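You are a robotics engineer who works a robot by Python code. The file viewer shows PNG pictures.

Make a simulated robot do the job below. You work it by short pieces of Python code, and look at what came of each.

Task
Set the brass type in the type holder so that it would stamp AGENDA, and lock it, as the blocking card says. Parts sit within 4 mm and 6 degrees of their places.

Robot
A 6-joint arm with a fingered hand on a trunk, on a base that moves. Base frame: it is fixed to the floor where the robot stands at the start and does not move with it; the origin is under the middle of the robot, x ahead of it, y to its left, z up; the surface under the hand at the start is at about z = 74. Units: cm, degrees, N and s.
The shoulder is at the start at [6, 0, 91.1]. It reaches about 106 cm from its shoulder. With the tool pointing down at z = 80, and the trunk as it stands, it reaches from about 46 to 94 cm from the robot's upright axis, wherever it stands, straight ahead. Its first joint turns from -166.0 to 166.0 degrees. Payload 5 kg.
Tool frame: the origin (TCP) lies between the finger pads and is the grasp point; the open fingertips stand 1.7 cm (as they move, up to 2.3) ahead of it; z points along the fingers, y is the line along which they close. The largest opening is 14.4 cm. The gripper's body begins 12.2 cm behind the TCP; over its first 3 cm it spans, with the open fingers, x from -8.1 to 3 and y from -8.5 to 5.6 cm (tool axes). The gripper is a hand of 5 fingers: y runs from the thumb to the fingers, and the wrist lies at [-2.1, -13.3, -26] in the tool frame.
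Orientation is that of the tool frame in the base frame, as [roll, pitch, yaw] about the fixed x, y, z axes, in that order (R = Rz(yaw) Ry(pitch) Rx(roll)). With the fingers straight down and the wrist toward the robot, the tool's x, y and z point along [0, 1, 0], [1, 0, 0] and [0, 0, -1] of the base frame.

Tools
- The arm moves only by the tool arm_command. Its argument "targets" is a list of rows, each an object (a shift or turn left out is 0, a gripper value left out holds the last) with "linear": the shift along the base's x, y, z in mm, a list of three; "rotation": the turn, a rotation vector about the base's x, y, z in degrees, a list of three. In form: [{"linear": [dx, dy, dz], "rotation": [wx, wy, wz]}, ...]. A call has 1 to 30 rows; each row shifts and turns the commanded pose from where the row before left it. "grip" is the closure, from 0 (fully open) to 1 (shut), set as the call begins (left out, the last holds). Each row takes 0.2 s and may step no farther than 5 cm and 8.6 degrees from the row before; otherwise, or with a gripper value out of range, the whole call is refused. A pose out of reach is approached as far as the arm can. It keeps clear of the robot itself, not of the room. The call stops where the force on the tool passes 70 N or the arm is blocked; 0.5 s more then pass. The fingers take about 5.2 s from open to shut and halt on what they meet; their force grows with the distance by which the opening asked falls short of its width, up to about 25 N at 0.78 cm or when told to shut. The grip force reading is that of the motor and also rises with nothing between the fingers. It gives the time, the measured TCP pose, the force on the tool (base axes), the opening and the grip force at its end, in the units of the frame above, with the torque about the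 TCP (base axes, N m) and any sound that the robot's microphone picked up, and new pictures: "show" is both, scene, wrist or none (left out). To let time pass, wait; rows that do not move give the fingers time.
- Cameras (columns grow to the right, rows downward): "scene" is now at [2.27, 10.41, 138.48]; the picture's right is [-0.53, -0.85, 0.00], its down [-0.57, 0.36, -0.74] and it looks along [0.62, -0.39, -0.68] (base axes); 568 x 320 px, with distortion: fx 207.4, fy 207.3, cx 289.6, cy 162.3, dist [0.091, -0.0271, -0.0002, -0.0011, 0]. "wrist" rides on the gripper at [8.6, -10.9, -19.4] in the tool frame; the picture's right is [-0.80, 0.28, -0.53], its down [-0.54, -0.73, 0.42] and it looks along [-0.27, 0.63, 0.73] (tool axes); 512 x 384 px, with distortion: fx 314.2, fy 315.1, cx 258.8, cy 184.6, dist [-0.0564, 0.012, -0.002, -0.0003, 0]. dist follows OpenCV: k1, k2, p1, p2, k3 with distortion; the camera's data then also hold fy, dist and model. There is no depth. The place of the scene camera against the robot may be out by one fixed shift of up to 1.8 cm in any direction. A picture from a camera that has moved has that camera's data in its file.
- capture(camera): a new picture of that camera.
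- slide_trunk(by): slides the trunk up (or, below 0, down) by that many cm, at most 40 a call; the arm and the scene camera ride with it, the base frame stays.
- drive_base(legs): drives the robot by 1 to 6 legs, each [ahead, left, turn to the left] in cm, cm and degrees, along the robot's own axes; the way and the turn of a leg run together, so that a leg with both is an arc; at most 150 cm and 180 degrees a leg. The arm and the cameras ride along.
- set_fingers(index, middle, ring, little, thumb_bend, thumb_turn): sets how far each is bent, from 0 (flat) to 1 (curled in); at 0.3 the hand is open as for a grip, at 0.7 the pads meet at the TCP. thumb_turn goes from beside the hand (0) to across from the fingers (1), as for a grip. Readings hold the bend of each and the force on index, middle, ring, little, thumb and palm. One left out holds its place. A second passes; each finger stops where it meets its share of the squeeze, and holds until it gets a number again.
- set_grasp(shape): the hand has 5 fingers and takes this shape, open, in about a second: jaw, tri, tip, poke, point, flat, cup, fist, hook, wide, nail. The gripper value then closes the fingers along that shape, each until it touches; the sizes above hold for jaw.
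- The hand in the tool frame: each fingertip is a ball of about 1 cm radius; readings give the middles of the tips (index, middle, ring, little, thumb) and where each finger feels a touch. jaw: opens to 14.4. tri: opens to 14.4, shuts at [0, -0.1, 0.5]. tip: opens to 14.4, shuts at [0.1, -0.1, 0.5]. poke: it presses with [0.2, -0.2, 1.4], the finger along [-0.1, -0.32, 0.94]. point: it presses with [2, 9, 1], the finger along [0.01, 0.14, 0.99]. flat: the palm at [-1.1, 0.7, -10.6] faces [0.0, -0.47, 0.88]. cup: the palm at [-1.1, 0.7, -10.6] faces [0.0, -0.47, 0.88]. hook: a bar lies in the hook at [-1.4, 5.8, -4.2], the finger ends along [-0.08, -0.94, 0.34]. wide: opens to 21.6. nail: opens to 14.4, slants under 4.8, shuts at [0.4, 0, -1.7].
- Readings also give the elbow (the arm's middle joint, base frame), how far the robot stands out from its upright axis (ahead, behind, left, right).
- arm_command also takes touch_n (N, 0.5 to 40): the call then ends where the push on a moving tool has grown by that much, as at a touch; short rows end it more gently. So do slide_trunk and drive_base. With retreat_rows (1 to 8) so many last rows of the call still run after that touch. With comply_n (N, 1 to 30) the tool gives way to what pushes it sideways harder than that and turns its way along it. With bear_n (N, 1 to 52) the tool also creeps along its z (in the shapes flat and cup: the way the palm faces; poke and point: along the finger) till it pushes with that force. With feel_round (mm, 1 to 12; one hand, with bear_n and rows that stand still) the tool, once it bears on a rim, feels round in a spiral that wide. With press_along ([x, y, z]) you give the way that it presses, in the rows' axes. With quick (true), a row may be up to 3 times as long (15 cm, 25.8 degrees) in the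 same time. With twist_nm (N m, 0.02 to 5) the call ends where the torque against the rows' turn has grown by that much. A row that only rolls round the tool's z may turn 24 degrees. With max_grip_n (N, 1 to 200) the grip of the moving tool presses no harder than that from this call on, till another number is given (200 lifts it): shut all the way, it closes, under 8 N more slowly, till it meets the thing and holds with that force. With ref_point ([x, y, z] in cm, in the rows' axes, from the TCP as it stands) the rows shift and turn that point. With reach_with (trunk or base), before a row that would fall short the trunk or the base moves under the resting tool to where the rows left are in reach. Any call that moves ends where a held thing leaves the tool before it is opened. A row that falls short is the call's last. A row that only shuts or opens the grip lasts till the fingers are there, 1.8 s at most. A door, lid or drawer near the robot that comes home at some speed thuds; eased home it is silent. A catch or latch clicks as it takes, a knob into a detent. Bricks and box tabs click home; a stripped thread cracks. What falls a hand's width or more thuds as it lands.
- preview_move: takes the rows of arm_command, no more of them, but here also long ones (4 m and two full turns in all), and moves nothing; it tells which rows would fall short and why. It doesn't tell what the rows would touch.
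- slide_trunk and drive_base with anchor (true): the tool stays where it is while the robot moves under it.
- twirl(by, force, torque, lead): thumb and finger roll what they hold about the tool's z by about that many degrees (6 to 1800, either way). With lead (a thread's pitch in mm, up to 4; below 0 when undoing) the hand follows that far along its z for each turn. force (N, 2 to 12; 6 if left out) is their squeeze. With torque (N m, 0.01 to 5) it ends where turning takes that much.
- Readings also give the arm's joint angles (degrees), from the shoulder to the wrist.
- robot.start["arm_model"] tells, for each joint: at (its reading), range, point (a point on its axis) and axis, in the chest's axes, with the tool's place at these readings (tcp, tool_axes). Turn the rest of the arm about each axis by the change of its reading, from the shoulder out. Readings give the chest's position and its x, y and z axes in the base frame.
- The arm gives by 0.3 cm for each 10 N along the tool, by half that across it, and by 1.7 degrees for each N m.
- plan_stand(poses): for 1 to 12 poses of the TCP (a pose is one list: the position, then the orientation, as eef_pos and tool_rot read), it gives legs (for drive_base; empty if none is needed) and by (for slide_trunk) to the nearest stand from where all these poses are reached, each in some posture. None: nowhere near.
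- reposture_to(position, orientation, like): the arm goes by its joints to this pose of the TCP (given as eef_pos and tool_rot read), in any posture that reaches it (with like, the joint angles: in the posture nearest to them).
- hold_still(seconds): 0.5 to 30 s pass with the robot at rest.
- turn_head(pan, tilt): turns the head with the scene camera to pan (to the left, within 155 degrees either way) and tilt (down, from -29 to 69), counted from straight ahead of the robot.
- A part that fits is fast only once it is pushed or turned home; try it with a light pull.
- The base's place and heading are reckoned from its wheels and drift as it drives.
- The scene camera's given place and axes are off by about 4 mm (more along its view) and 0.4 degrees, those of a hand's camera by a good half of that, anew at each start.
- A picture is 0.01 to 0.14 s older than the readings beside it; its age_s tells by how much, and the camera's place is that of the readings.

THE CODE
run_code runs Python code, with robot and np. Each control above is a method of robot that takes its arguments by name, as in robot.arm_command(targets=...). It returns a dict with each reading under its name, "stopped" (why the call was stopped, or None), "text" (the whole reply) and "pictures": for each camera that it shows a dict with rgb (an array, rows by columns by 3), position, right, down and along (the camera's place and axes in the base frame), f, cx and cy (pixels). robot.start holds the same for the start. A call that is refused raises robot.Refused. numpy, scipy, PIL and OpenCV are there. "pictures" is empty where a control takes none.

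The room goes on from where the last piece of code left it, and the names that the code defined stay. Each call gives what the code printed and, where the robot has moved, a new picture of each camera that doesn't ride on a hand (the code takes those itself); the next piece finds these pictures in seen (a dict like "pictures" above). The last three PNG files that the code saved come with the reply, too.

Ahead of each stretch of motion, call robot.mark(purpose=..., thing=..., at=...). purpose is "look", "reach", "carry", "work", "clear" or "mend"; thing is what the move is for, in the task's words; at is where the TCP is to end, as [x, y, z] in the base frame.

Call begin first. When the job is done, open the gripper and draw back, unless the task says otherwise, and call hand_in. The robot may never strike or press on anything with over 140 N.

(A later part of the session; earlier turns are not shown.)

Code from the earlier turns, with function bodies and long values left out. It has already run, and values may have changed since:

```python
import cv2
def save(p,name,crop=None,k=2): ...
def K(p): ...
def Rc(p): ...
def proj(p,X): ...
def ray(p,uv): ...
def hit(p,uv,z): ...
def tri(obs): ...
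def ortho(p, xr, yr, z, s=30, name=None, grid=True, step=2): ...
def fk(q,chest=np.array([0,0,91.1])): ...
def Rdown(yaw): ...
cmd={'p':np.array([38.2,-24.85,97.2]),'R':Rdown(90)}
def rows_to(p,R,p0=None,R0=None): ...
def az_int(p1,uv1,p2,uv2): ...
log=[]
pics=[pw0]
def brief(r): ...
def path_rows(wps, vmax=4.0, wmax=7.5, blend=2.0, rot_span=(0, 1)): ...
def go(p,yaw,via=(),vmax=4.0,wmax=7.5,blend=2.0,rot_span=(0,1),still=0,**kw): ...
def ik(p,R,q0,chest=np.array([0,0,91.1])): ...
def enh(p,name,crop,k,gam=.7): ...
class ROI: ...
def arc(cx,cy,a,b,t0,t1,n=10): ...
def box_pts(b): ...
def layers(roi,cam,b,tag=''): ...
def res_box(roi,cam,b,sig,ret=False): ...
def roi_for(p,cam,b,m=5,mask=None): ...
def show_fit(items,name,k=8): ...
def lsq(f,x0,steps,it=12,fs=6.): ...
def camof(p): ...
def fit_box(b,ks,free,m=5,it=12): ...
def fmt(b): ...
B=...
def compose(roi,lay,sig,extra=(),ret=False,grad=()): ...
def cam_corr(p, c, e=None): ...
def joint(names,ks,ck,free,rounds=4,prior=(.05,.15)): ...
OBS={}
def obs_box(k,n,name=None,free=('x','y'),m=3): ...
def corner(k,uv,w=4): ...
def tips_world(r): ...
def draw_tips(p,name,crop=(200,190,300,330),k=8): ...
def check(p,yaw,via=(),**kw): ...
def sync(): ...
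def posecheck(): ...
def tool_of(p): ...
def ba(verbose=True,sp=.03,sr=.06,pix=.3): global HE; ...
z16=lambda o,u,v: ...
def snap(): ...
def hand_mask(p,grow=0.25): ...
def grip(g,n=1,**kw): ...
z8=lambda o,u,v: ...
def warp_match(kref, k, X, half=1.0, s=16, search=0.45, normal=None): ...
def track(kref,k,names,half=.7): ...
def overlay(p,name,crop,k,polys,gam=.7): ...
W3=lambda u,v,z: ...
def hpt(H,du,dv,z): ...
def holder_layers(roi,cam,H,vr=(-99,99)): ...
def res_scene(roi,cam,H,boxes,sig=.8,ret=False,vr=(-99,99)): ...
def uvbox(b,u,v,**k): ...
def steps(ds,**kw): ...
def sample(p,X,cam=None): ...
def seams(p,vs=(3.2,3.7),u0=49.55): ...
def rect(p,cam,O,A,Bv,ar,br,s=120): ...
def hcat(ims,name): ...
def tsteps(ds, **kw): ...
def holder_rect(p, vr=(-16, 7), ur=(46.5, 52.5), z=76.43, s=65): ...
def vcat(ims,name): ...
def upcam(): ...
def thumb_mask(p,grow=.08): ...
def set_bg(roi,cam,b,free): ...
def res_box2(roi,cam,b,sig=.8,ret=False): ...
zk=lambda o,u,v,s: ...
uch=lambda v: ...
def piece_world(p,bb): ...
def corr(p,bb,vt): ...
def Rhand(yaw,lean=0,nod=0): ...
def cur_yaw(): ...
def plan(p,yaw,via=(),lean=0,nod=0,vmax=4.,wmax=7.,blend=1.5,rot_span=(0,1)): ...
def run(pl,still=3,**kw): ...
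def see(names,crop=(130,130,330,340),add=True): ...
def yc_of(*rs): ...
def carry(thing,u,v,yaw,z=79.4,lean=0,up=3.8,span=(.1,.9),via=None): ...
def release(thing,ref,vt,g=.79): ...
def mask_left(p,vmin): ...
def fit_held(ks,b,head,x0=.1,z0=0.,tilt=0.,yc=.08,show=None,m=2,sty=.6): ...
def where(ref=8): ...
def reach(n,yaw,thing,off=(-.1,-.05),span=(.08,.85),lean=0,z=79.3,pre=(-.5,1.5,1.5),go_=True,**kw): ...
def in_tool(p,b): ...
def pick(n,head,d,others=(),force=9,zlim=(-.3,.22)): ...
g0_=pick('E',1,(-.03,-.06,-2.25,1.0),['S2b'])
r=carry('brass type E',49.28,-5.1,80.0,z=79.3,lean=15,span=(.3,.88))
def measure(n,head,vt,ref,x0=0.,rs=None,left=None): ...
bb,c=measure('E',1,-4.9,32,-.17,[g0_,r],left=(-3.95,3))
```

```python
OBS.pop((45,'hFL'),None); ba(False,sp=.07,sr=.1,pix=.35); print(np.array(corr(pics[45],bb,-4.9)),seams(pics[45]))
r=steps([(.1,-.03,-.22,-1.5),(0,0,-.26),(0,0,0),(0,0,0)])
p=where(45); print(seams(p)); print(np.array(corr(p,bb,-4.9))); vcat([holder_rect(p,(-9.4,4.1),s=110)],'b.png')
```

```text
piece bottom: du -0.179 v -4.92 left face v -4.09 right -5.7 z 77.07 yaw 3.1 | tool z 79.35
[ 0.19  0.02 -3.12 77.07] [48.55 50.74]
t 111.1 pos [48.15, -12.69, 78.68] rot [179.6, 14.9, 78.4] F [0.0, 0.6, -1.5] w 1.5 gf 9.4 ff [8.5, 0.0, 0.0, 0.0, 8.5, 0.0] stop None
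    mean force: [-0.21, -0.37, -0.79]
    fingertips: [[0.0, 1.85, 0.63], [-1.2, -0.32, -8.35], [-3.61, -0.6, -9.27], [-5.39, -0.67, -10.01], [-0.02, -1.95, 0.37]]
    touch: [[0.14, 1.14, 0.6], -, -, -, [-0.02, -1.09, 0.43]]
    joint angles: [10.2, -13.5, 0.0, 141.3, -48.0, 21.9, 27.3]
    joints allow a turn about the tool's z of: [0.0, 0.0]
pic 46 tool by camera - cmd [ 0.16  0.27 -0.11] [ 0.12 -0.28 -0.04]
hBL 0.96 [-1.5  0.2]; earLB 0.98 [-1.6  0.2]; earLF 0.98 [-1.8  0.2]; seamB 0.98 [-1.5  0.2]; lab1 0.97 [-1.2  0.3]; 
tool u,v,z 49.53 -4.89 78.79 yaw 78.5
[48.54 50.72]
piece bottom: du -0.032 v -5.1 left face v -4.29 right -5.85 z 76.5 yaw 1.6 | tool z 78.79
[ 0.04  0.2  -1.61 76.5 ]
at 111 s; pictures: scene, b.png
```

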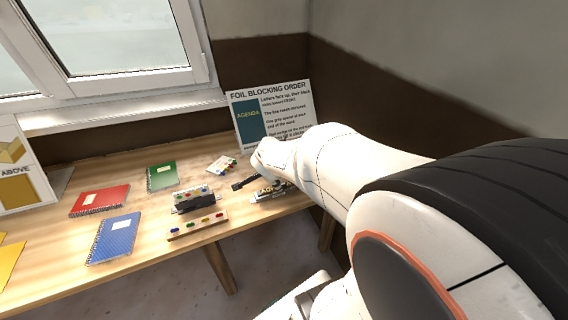

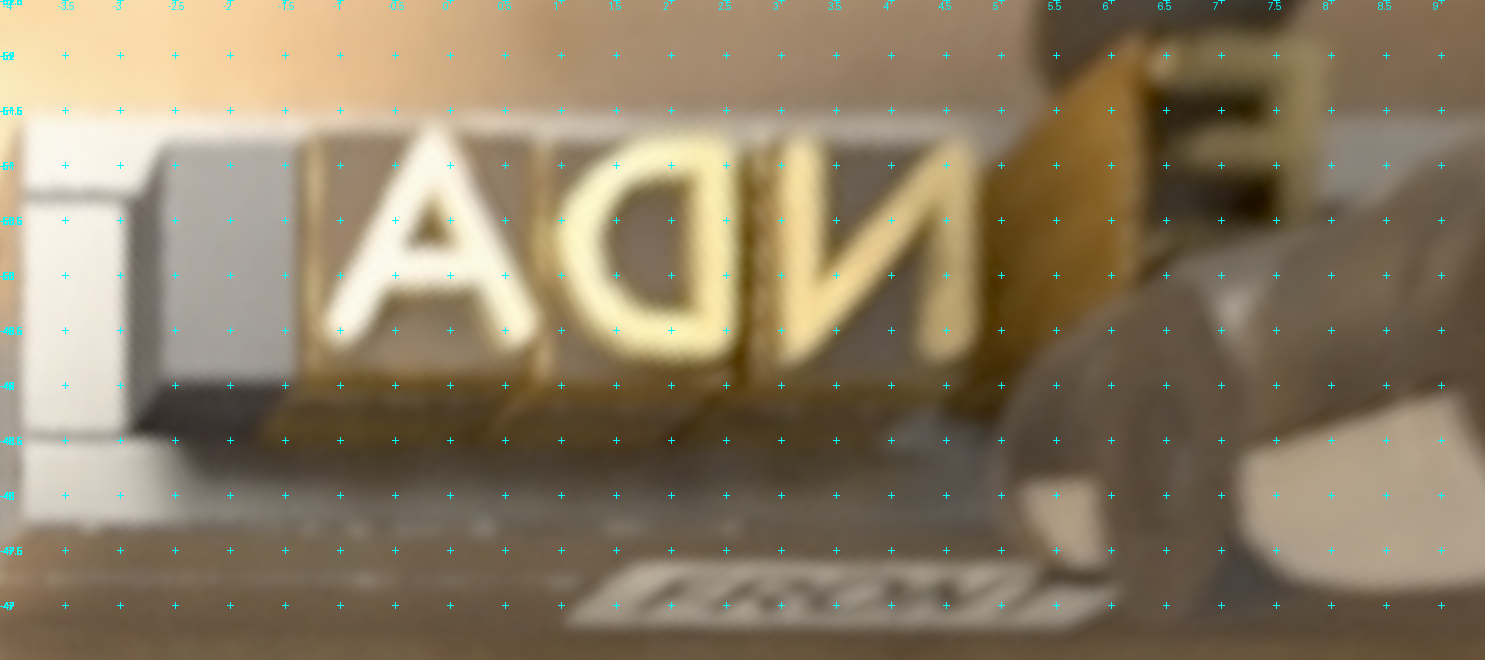

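```python
r=steps([(-.06,0,0),(0,0,-.2),(0,.05,-.25),(0,.2,-.2),(0,.2,0),(0,.17,0),(0,0,0),(0,0,0),(0,0,0)],touch_n=6)
p=where(45); t,R=tool_of(p); print(np.array(corr(p,bb,-4.9)))
vcat([holder_rect(p,(-9.4,4.1),s=110)],'b.png')
```

```text
t 113.1 pos [48.28, -12.13, 78.16] rot [179.7, 14.9, 78.4] F [-0.7, 0.2, -1.1] w 1.48 gf 9.1 ff [8.3, 0.0, 0.1, 0.0, 8.9, 0.0] stop None
    mean force: [-0.79, 0.04, -0.32]
    fingertips: [[0.0, 1.85, 0.63], [-1.2, -0.32, -8.35], [-3.61, -0.6, -9.27], [-5.39, -0.67, -10.01], [-0.02, -1.95, 0.37]]
    touch: [[0.09, 1.11, 0.59], -, -, -, [-0.07, -1.01, 0.38]]
    joint angles: [9.2, -12.8, 0.0, 141.8, -51.4, 21.7, 31.6]
    joints allow a turn about the tool's z of: [0.0, 0.0]
pic 47 tool by camera - cmd [ 0.18  0.12 -0.08] [ 0.01 -0.41  0.01]
hBL 0.96 [-0.5  0.1]; earLB 0.99 [-0.3  0.4]; earLF 0.98 [-0.4  0.2]; seamB 0.96 [-0.3  0.2]; lab1 0.96 [-1. -0.]; 
tool u,v,z 49.49 -4.36 78.12 yaw 78.5
piece bottom: du -0.076 v -4.58 left face v -3.77 right -5.33 z 75.84 yaw 1.7 | tool z 78.12
[ 0.08 -0.32 -1.66 75.84]
at 113 s; pictures: scene, b.png
```

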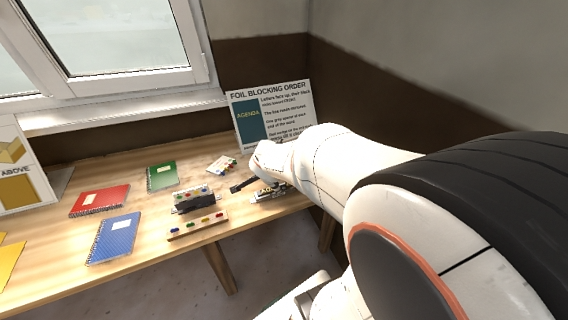

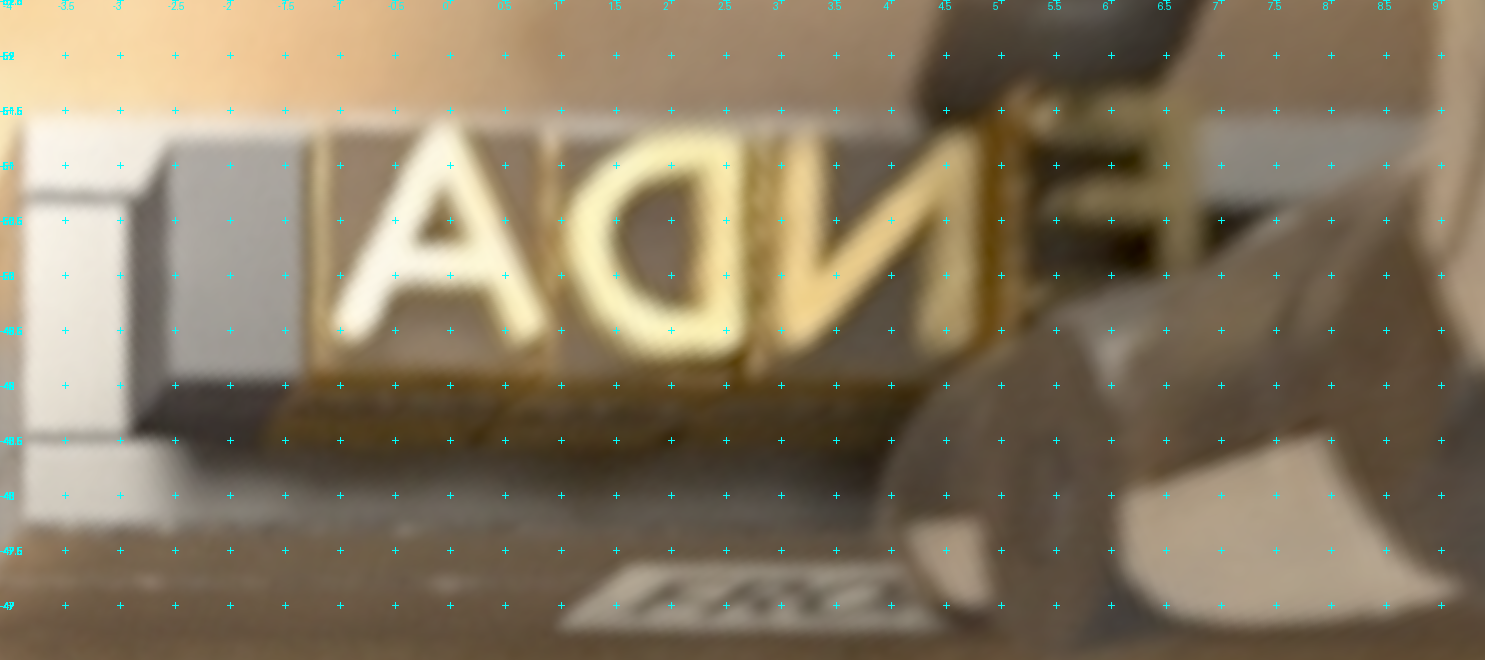

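```python
r=steps([(0,.12,-.07),(0,0,0),(0,0,0)],touch_n=6)
def release(thing,ref,vr,g=.79):
    robot.mark(purpose='clear',thing=thing,at=(cmd['p']+[0,0,3]).tolist())
    r=grip(g); p=where(ref); vcat([holder_rect(p,vr,s=100,z=77.78)],'b.png'); return p
p=release('brass type E',45,(-10,4))
```

```text
t 113.9 pos [48.12, -11.92, 78.14] rot [179.6, 14.9, 78.4] F [0.8, -0.3, 0.4] w 1.48 gf 9.3 ff [9.2, 0.0, 0.1, 0.1, 8.2, 0.0] stop None
    mean force: [0.69, -0.31, -0.45]
    fingertips: [[0.0, 1.85, 0.63], [-1.2, -0.32, -8.35], [-3.61, -0.6, -9.27], [-5.39, -0.67, -10.01], [-0.02, -1.95, 0.37]]
    touch: [[0.06, 1.04, 0.68], -, -, -, [-0.07, -1.05, 0.39]]
    joint angles: [9.1, -12.9, 0.0, 141.9, -51.8, 21.6, 32.1]
    joints allow a turn about the tool's z of: [0.0, 0.0]
t 115.4 pos [48.09, -11.9, 78.12] rot [179.6, 14.9, 78.4] F [-0.1, -0.4, -0.3] w 2.95 gf 0.1 ff [0.0, 0.0, 0.0, 0.1, 0.0, 0.0] stop None
    mean force: [0.23, -0.19, -0.05]
    fingertips: [[0.02, 2.56, 0.59], [-1.27, -0.63, -7.04], [-3.42, -0.93, -7.95], [-5.23, -1.13, -9.03], [0.01, -2.76, 0.36]]
    joint angles: [9.1, -12.9, 0.0, 141.9, -51.6, 21.7, 32.0]
    joints allow a turn about the tool's z of: [0.0, 0.0]
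pic 48 tool by camera - cmd [ 0.1   0.02 -0.08] [ 0.   -0.38 -0.05]
hBL 0.96 [0.2 0.8]; earLB 0.98 [0.4 0.9]; earLF 0.99 [0.6 0.8]; seamB 0.96 [0.4 0.8]; lab1 0.96 [-0.4  0.4]; 
tool u,v,z 49.42 -4.31 78.07 yaw 78.5
at 115 s; pictures: scene, b.png
```

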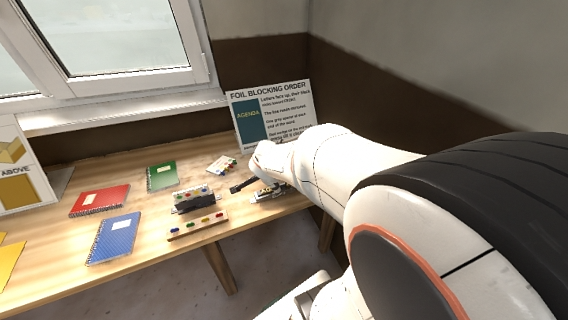

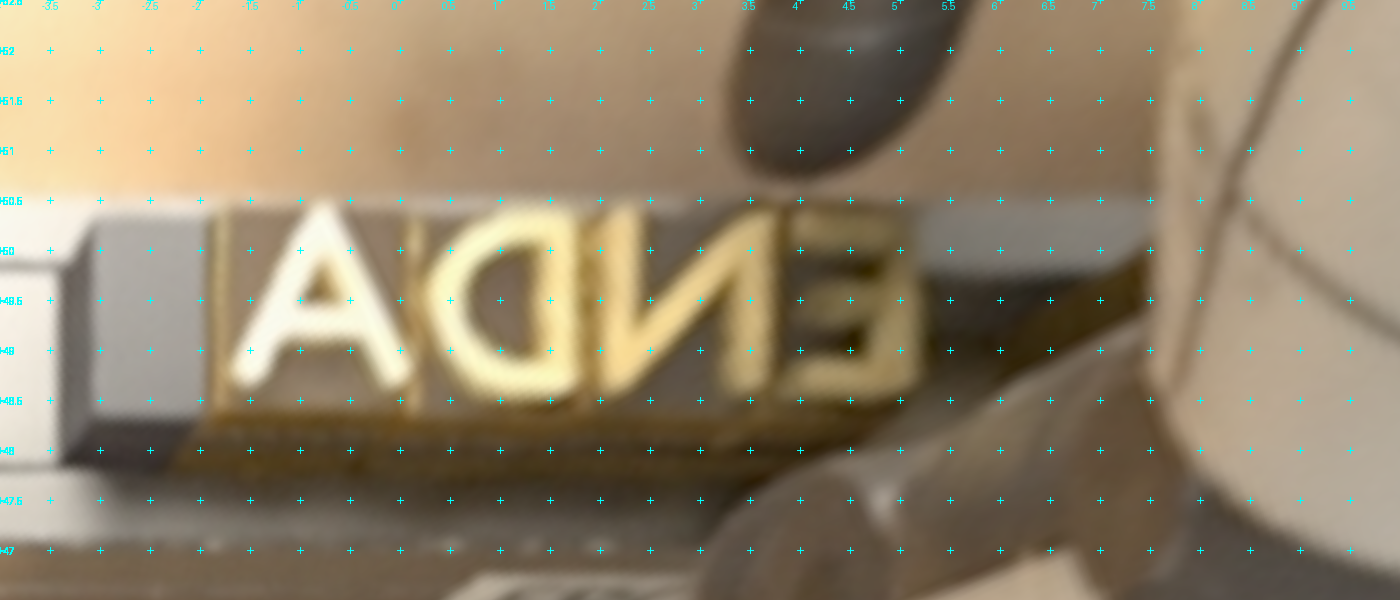

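```python
sync()
r=reach('G',B['G']['phi']-90,'brass type G',off=(-.2,-.15),span=(.12,.88))
p,o=see(['G'],crop=(130,130,400,384))
```

```text
13 rows; every row is in reach | q end [  7.  19. 103. -61.  62.  78.] max step [1. 4. 4. 5. 5. 9.] min q5 22.0 wall gap [38.42 23.96]
t 119.4 pos [63.25, -18.18, 79.01] rot [-179.9, 0.2, 14.1] F [-0.9, 0.2, 0.6] w 2.9 gf 0.0 ff [0.0, 0.1, 0.1, 0.2, 0.1, 0.0] stop None
    mean force: [0.09, -0.07, -0.05]
    fingertips: [[0.02, 2.56, 0.59], [-1.24, -0.62, -6.74], [-3.49, -1.03, -7.83], [-5.1, -1.21, -8.74], [0.01, -2.76, 0.36]]
    joint angles: [6.5, 18.8, 0.0, 102.7, -61.4, 62.4, 78.4]
    joints allow a turn about the tool's z of: [110.0, -40.0]
pic 49 tool by camera - cmd [ 0.21  0.21 -0.18] [0.01 0.07 0.02]
G moved [0.01 0.02 1.35] rms 10.0 in tool [-0.01  0.04  2.04] 1.3
at 119 s; pictures: scene, a.png, b.png
```

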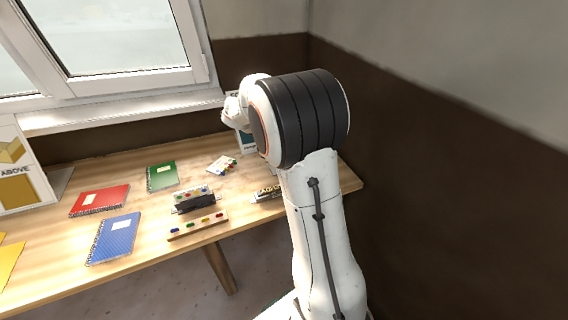

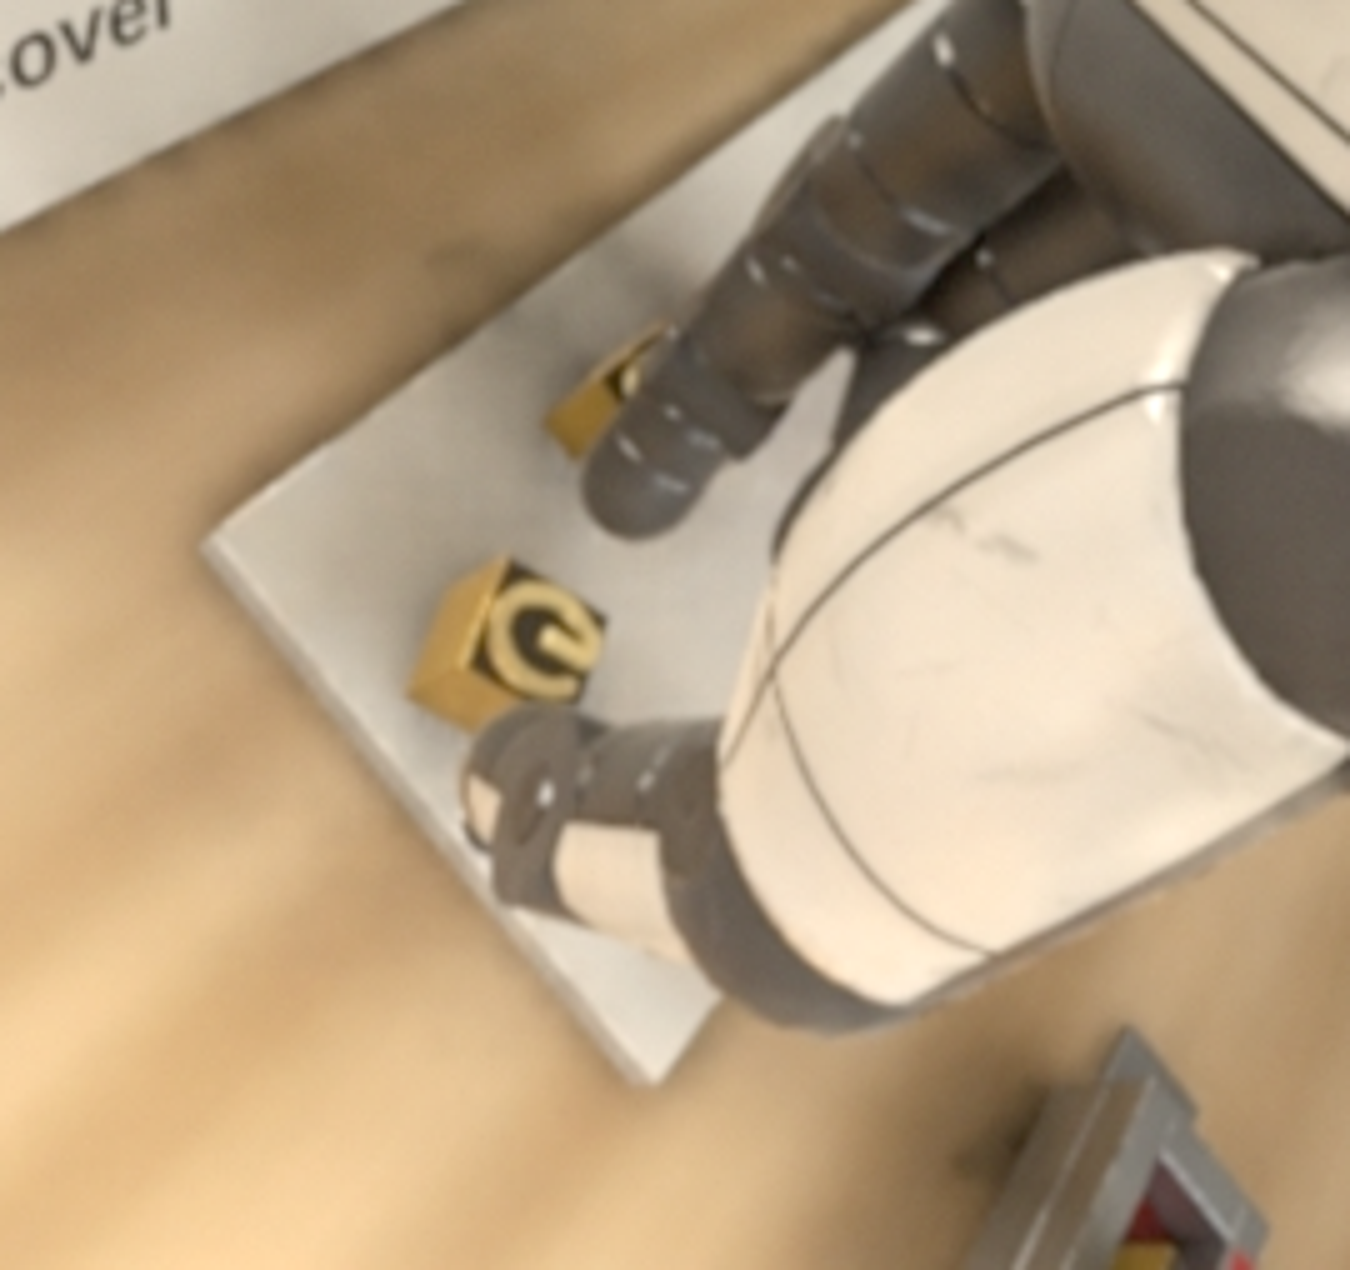

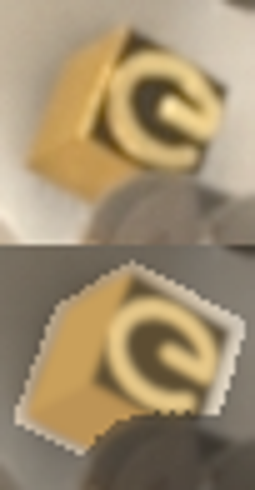

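```python
B['G'].update(gr=.15,ma=.17,w=2.05)
g0_=pick('G',-1,(-.06,.03,-2.02,.6))
if 'touch' in g0_['text'] and g0_['grip_force']>5:
    r=carry('brass type G',49.25,-6.85,-100.6,z=80.35,span=(.15,.9))
    bb,c=measure('G',-1,-6.62,39,.05,[g0_,r],left=(-10.1,-8.05))
    vcat([holder_rect(pics[-1],(-14,-1),s=110)],'b.png')
```

```text
t 120.9 pos [63.04, -18.32, 77.27] rot [-179.9, 0.2, 14.8] F [0.2, 0.2, 0.3] w 2.9 gf 0.1 ff [0.0, 0.0, 0.0, 0.0, 0.0, 0.0] stop None
    fingertips: [[0.02, 2.56, 0.59], [-1.24, -0.62, -6.74], [-3.49, -1.03, -7.83], [-5.1, -1.21, -8.74], [0.01, -2.76, 0.36]]
    joint angles: [6.6, 20.0, 0.0, 104.0, -62.0, 59.8, 80.8]
    joints allow a turn about the tool's z of: [170.0, -40.0]
pic 50 tool by camera - cmd [ 0.18  0.18 -0.04] [ 0.07  0.11 -0.04]
G moved [0.06 0.07 0.25] rms 9.1 in tool [ 0.15 -0.05  0.16] -0.3
t 122.2 pos [63.03, -18.32, 77.24] rot [-179.9, 0.2, 14.8] F [-0.2, 0.2, 0.4] w 1.61 gf 8.9 ff [9.4, 0.0, 0.0, 0.0, 9.3, 0.0] stop None
    mean force: [-0.17, 0.06, 0.41]
    fingertips: [[0.08, 1.63, 0.55], [-1.12, -0.64, -7.35], [-3.52, -0.94, -8.43], [-5.07, -1.02, -9.41], [-0.02, -2.04, 0.44]]
    touch: [[0.15, 0.9, 0.57], -, -, -, [0.03, -1.27, 0.33]]
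    joint angles: [6.6, 20.0, 0.0, 104.0, -62.0, 59.8, 80.9]
    joints allow a turn about the tool's z of: [170.0, -40.0]
pic 51 tool by camera - cmd [ 0.18  0.19 -0.07] [ 0.07  0.13 -0.04]
held: top [ 0.17 -0.18  0.06] bottom [ 0.24 -0.17  2.38] yaw off 1.1 tilt 1.5 0.2 rms 7.6
piece bottom: du 15.802 v -7.92 left face v -6.58 right -9.29 z 74.82 yaw -64.9 | tool z 77.21
19 rows; every row is in reach | q end [ 15.  25.  91. -46. 125. 132.] max step [2. 1. 2. 3. 7. 5.] min q5 60.0 wall gap [34.05 20.34]
t 126.8 pos [47.71, -14.07, 80.24] rot [179.9, -0.2, -100.7] F [-0.5, 0.1, -0.7] w 1.58 gf 8.9 ff [8.9, 0.0, 0.0, 0.0, 9.1, 0.1] stop None
    mean force: [-0.27, 0.07, -1.54]
    fingertips: [[0.08, 1.63, 0.55], [-1.21, -0.28, -8.26], [-3.59, -0.56, -9.23], [-5.19, -0.81, -10.01], [-0.02, -2.04, 0.44]]
    touch: [[0.09, 0.91, 0.56], -, -, -, [0.06, -1.22, 0.37]]
    joint angles: [14.7, 25.3, 0.0, 91.6, -46.2, 124.4, 132.9]
    joints allow a turn about the tool's z of: [50.0, -150.0]
pic 52 tool by camera - cmd [ 0.15  0.31 -0.01] [-0.26  0.22  0.02]
iBR 0.9 [1.2 0.2]; iFR 0.95 [1.2 0.1]; hBR 0.86 [2.3 0.5]; hFR 0.95 [1.3 0. ]; mark 0.93 [1.2 0.1]; earB 0.94 [1.3 0.2]; earF 0.97 [1.4 0. ]; 
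tool u,v,z 49.37 -6.6 80.29 yaw -100.6
yc -0.17
held: top [ 0.18 -0.17  0.11] bottom [ 0.33 -0.15  2.43] yaw off 0.5 tilt 3.6 0.4 rms 13.2
piece bottom: du -0.041 v -6.94 left face v -5.75 right -7.99 z 77.86 yaw -0.7 | tool z 80.29
corr [ 0.04  0.32  0.67 77.86]
at 127 s; pictures: scene, c.png, a.png, b.png
```

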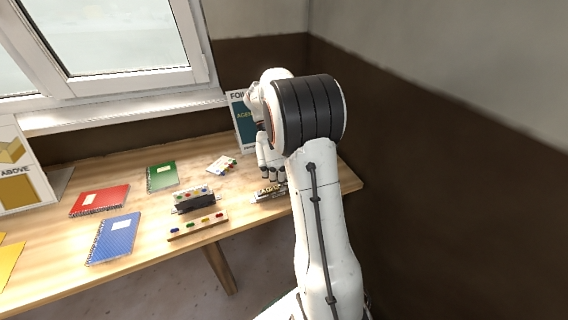

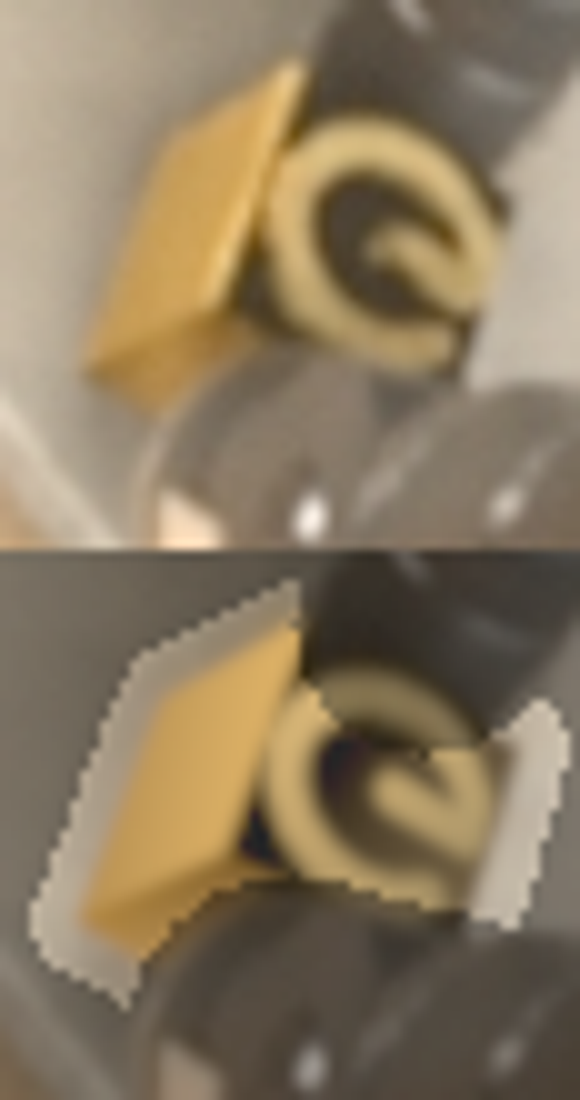

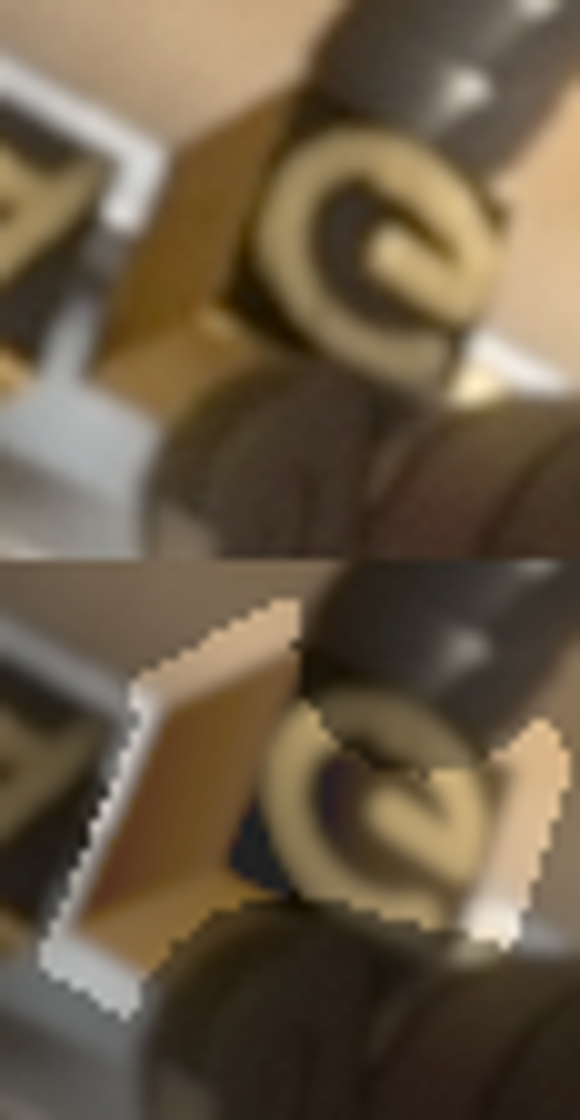

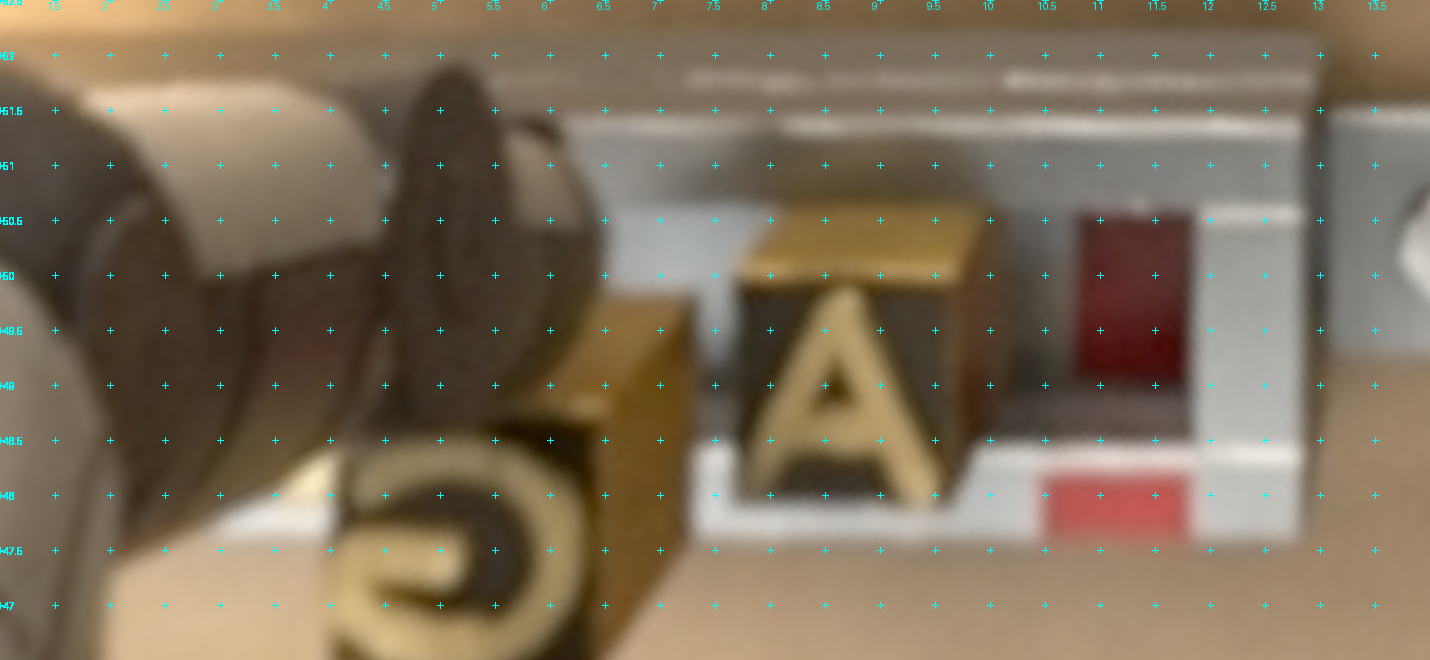

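```python
r=steps([(.03,.12,-.3),(0,0,-.5),(0,0,-.42),(0,0,0),(0,0,0)],touch_n=6)
p=where(39); print(np.array(corr(p,bb,-6.6))); vcat([holder_rect(pics[-1],(-14,-1),s=110)],'b.png')
```

```text
t 128.0 pos [47.72, -14.16, 79.22] rot [179.9, -0.2, -100.6] F [-0.4, -0.4, -0.5] w 1.58 gf 9.2 ff [9.1, 0.0, 0.0, 0.0, 9.0, 0.0] stop None
    mean force: [0.31, 0.14, -0.52]
    fingertips: [[0.08, 1.63, 0.55], [-1.21, -0.28, -8.26], [-3.59, -0.56, -9.23], [-5.19, -0.81, -10.01], [-0.02, -2.04, 0.44]]
    touch: [[0.05, 0.86, 0.59], -, -, -, [-0.06, -1.21, 0.37]]
    joint angles: [14.7, 26.1, 0.0, 92.1, -45.0, 122.4, 134.1]
    joints allow a turn about the tool's z of: [50.0, -150.0]
pic 53 tool by camera - cmd [0.21 0.13 0.07] [-0.29  0.12  0.01]
iBR 0.91 [-0.   0.3]; iFR 0.96 [-0.1  0.2]; hBR 0.9 [1.  0.6]; hFR 0.97 [-0.   0.1]; mark 0.93 [-0.   0.2]; earB 0.97 [-0.3  0.1]; earF 0.98 [0.1 0. ]; 
tool u,v,z 49.45 -6.58 79.18 yaw -100.6
piece bottom: du 0.037 v -6.92 left face v -5.72 right -7.96 z 76.75 yaw -0.7 | tool z 79.18
[-0.04  0.32  0.7  76.75]
at 128 s; pictures: scene, b.png
```

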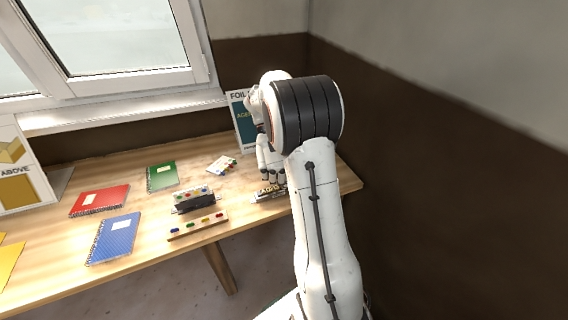

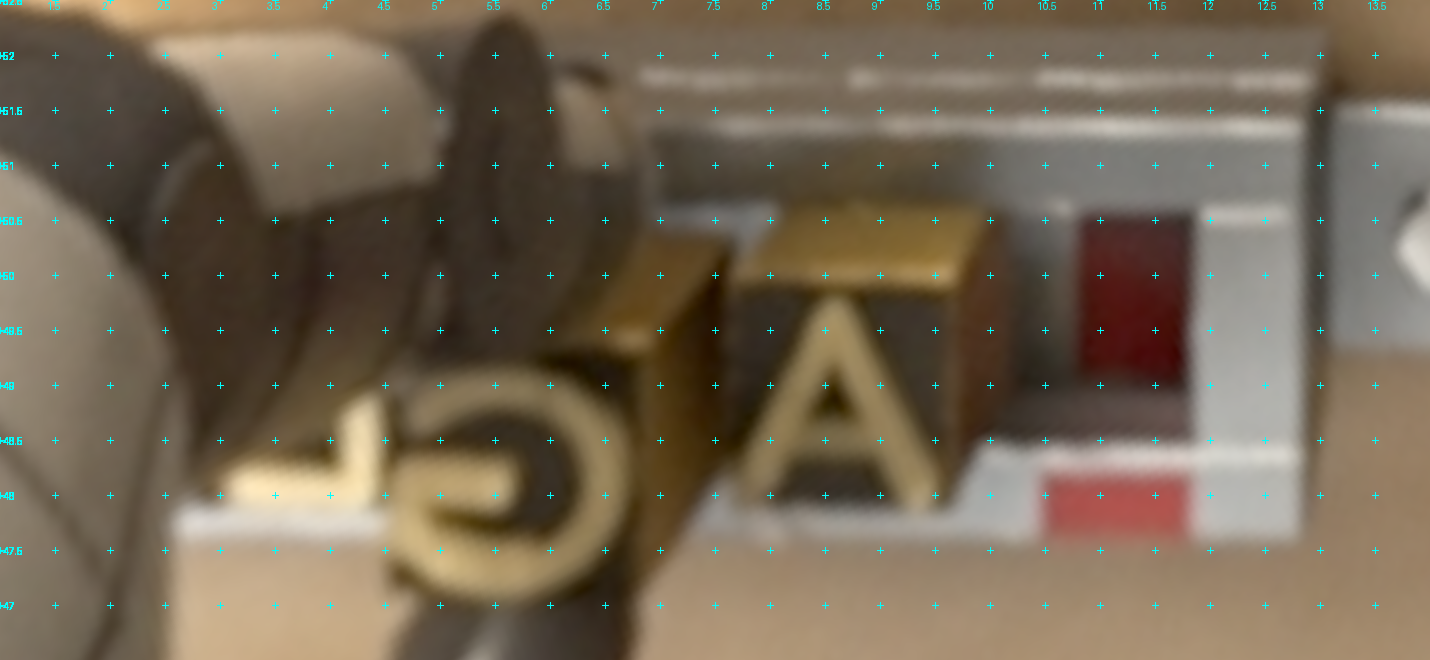

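```python
r=steps([(-.03,.03,-.25),(0,0,-.3),(0,.05,-.28),(0,.2,-.2),(0,.2,-.05),(0,0,0),(0,0,0)],touch_n=6)
p=where(39); t,R=tool_of(p)
if not r['stopped'] and t[2]<78.25:
    p=release('brass type G',39,(-14,-1))
else: vcat([holder_rect(p,(-14,-1),s=110)],'b.png')
```

```text
t 129.6 pos [47.94, -13.76, 78.04] rot [179.8, -0.3, -100.6] F [-2.7, -0.7, 2.0] w 1.54 gf 9.0 ff [13.0, 0.1, 0.0, 0.0, 7.7, 0.1] stop None
    mean force: [-2.22, -0.97, 1.82]
    fingertips: [[0.1, 1.74, 0.62], [-1.21, -0.28, -8.26], [-3.59, -0.56, -9.23], [-5.19, -0.81, -10.01], [0.05, -2.01, 0.43]]
    touch: [[-0.16, 1.27, 1.01], -, -, -, [0.0, -1.03, 0.33]]
    joint angles: [14.1, 27.0, 0.0, 92.5, -43.7, 120.7, 135.7]
    joints allow a turn about the tool's z of: [50.0, -150.0]
pic 54 tool by camera - cmd [0.25 0.06 0.1 ] [-0.28  0.35  0.08]
iBR 0.94 [-0.9 -0.5]; iFR 0.97 [-0.7 -0.5]; hBR 0.84 [0.2 0.1]; hFR 0.96 [-0.6 -0.6]; mark 0.95 [-0.6 -0.5]; earB 0.98 [-0.8 -0.6]; earF 0.97 [-0.5 -0.6]; 
tool u,v,z 49.49 -6.1 78.14 yaw -100.5
t 131.1 pos [47.93, -13.76, 77.96] rot [179.9, -0.2, -100.6] F [0.0, -0.6, 0.3] w 3.2 gf 0.1 ff [0.0, 0.0, 0.1, 0.0, 0.1, 0.1] stop None
    mean force: [-0.77, -0.33, 1.22]
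    fingertips: [[0.04, 2.63, 0.52], [-1.17, -0.5, -7.06], [-3.5, -0.96, -8.01], [-5.25, -1.19, -9.0], [0.02, -2.67, 0.39]]
    joint angles: [14.2, 26.9, 0.0, 92.6, -43.5, 120.3, 135.8]
    joints allow a turn about the tool's z of: [50.0, -150.0]
pic 55 tool by camera - cmd [ 0.27  0.05 -0.03] [-0.3   0.25  0.01]
iBR 0.94 [-0.8 -0.5]; iFR 0.96 [-0.9 -0.5]; hBR 0.81 [0.2 0.2]; hFR 0.96 [-0.6 -0.6]; mark 0.95 [-0.7 -0.4]; earB 0.96 [-0.4 -0.6]; earF 0.97 [-0.5 -0.5]; 
tool u,v,z 49.53 -6.11 78.02 yaw -100.6
at 131 s; pictures: scene, b.png
```

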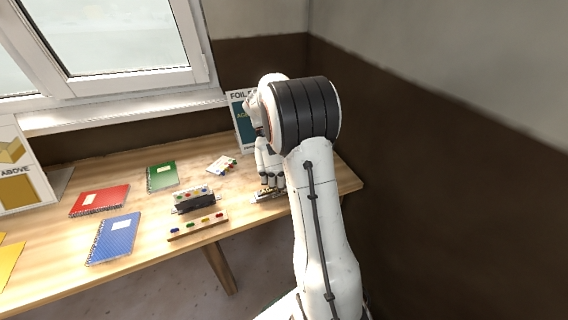

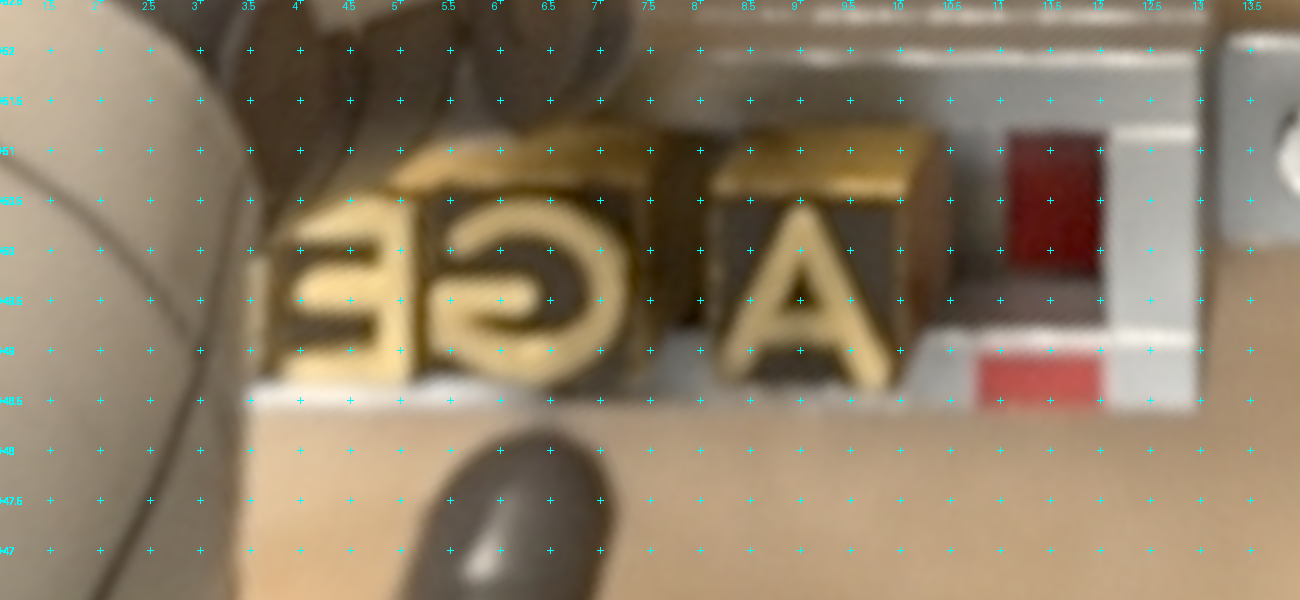

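```python
r=reach('S2b',-52.5,'grey spacer',off=(-.2,-.1),span=(.12,.88),z=79.1)
p,o=see(['S2b','W'],crop=(130,130,400,384))
k=len(pics)-1
b=B['S2b']
for _ in range(2): b,e,it=fit_box(b,[k],['x','y','phi','w','d'],m=2)
print(fmt(b),in_tool(p,b))
hcat([rect(pics[q],camof(pics[q]),np.array([59.78,-33.38,76.86]),np.array([np.cos(np.radians(-52.5)),np.sin(np.radians(-52.5)),0]),np.array([np.sin(np.radians(-52.5)),-np.cos(np.radians(-52.5)),0]),(-1.2,1.2),(-1.7,1.7),s=120) for q in (4,15,36,43,k)],'c.png')
```

```text
11 rows; every row is in reach | q end [ 21.  43.  65. -68. 114.  89.] max step [1. 3. 4. 5. 4. 7.] min q5 114.0 wall gap [23.54  8.9 ]
t 134.1 pos [59.7, -33.21, 78.93] rot [179.9, 0.3, -52.4] F [0.3, -0.2, 0.1] w 3.15 gf 0.1 ff [0.0, 0.1, 0.0, 0.1, 0.0, 0.0] stop None
    mean force: [0.45, -0.11, -0.42]
    fingertips: [[0.04, 2.63, 0.52], [-1.18, -0.5, -6.68], [-3.51, -1.04, -7.76], [-5.07, -1.13, -8.79], [0.02, -2.67, 0.39]]
    joint angles: [20.5, 42.6, 0.0, 66.0, -68.0, 113.4, 89.1]
    joints allow a turn about the tool's z of: [40.0, -100.0]
pic 56 tool by camera - cmd [ 0.01  0.23 -0.27] [ 0.06  0.12 -0.07]
S2b moved [0.14 0.01 1.87] rms 8.4 in tool [ 0.29 -0.19  1.96] 1.9
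W moved [ 0.12 -0.04 -2.83] rms 5.4 in tool [-2.52 -6.88  1.99] 39.5
x=59.88 y=-33.41 phi=39.42 d=1.92 w=1.15 z0=74.72 z1=76.87 sig=0.80 (array([ 0.3 , -0.14,  1.96]), np.float64(1.9889842279416996))
at 134 s; pictures: scene, a.png, b.png, c.png
```

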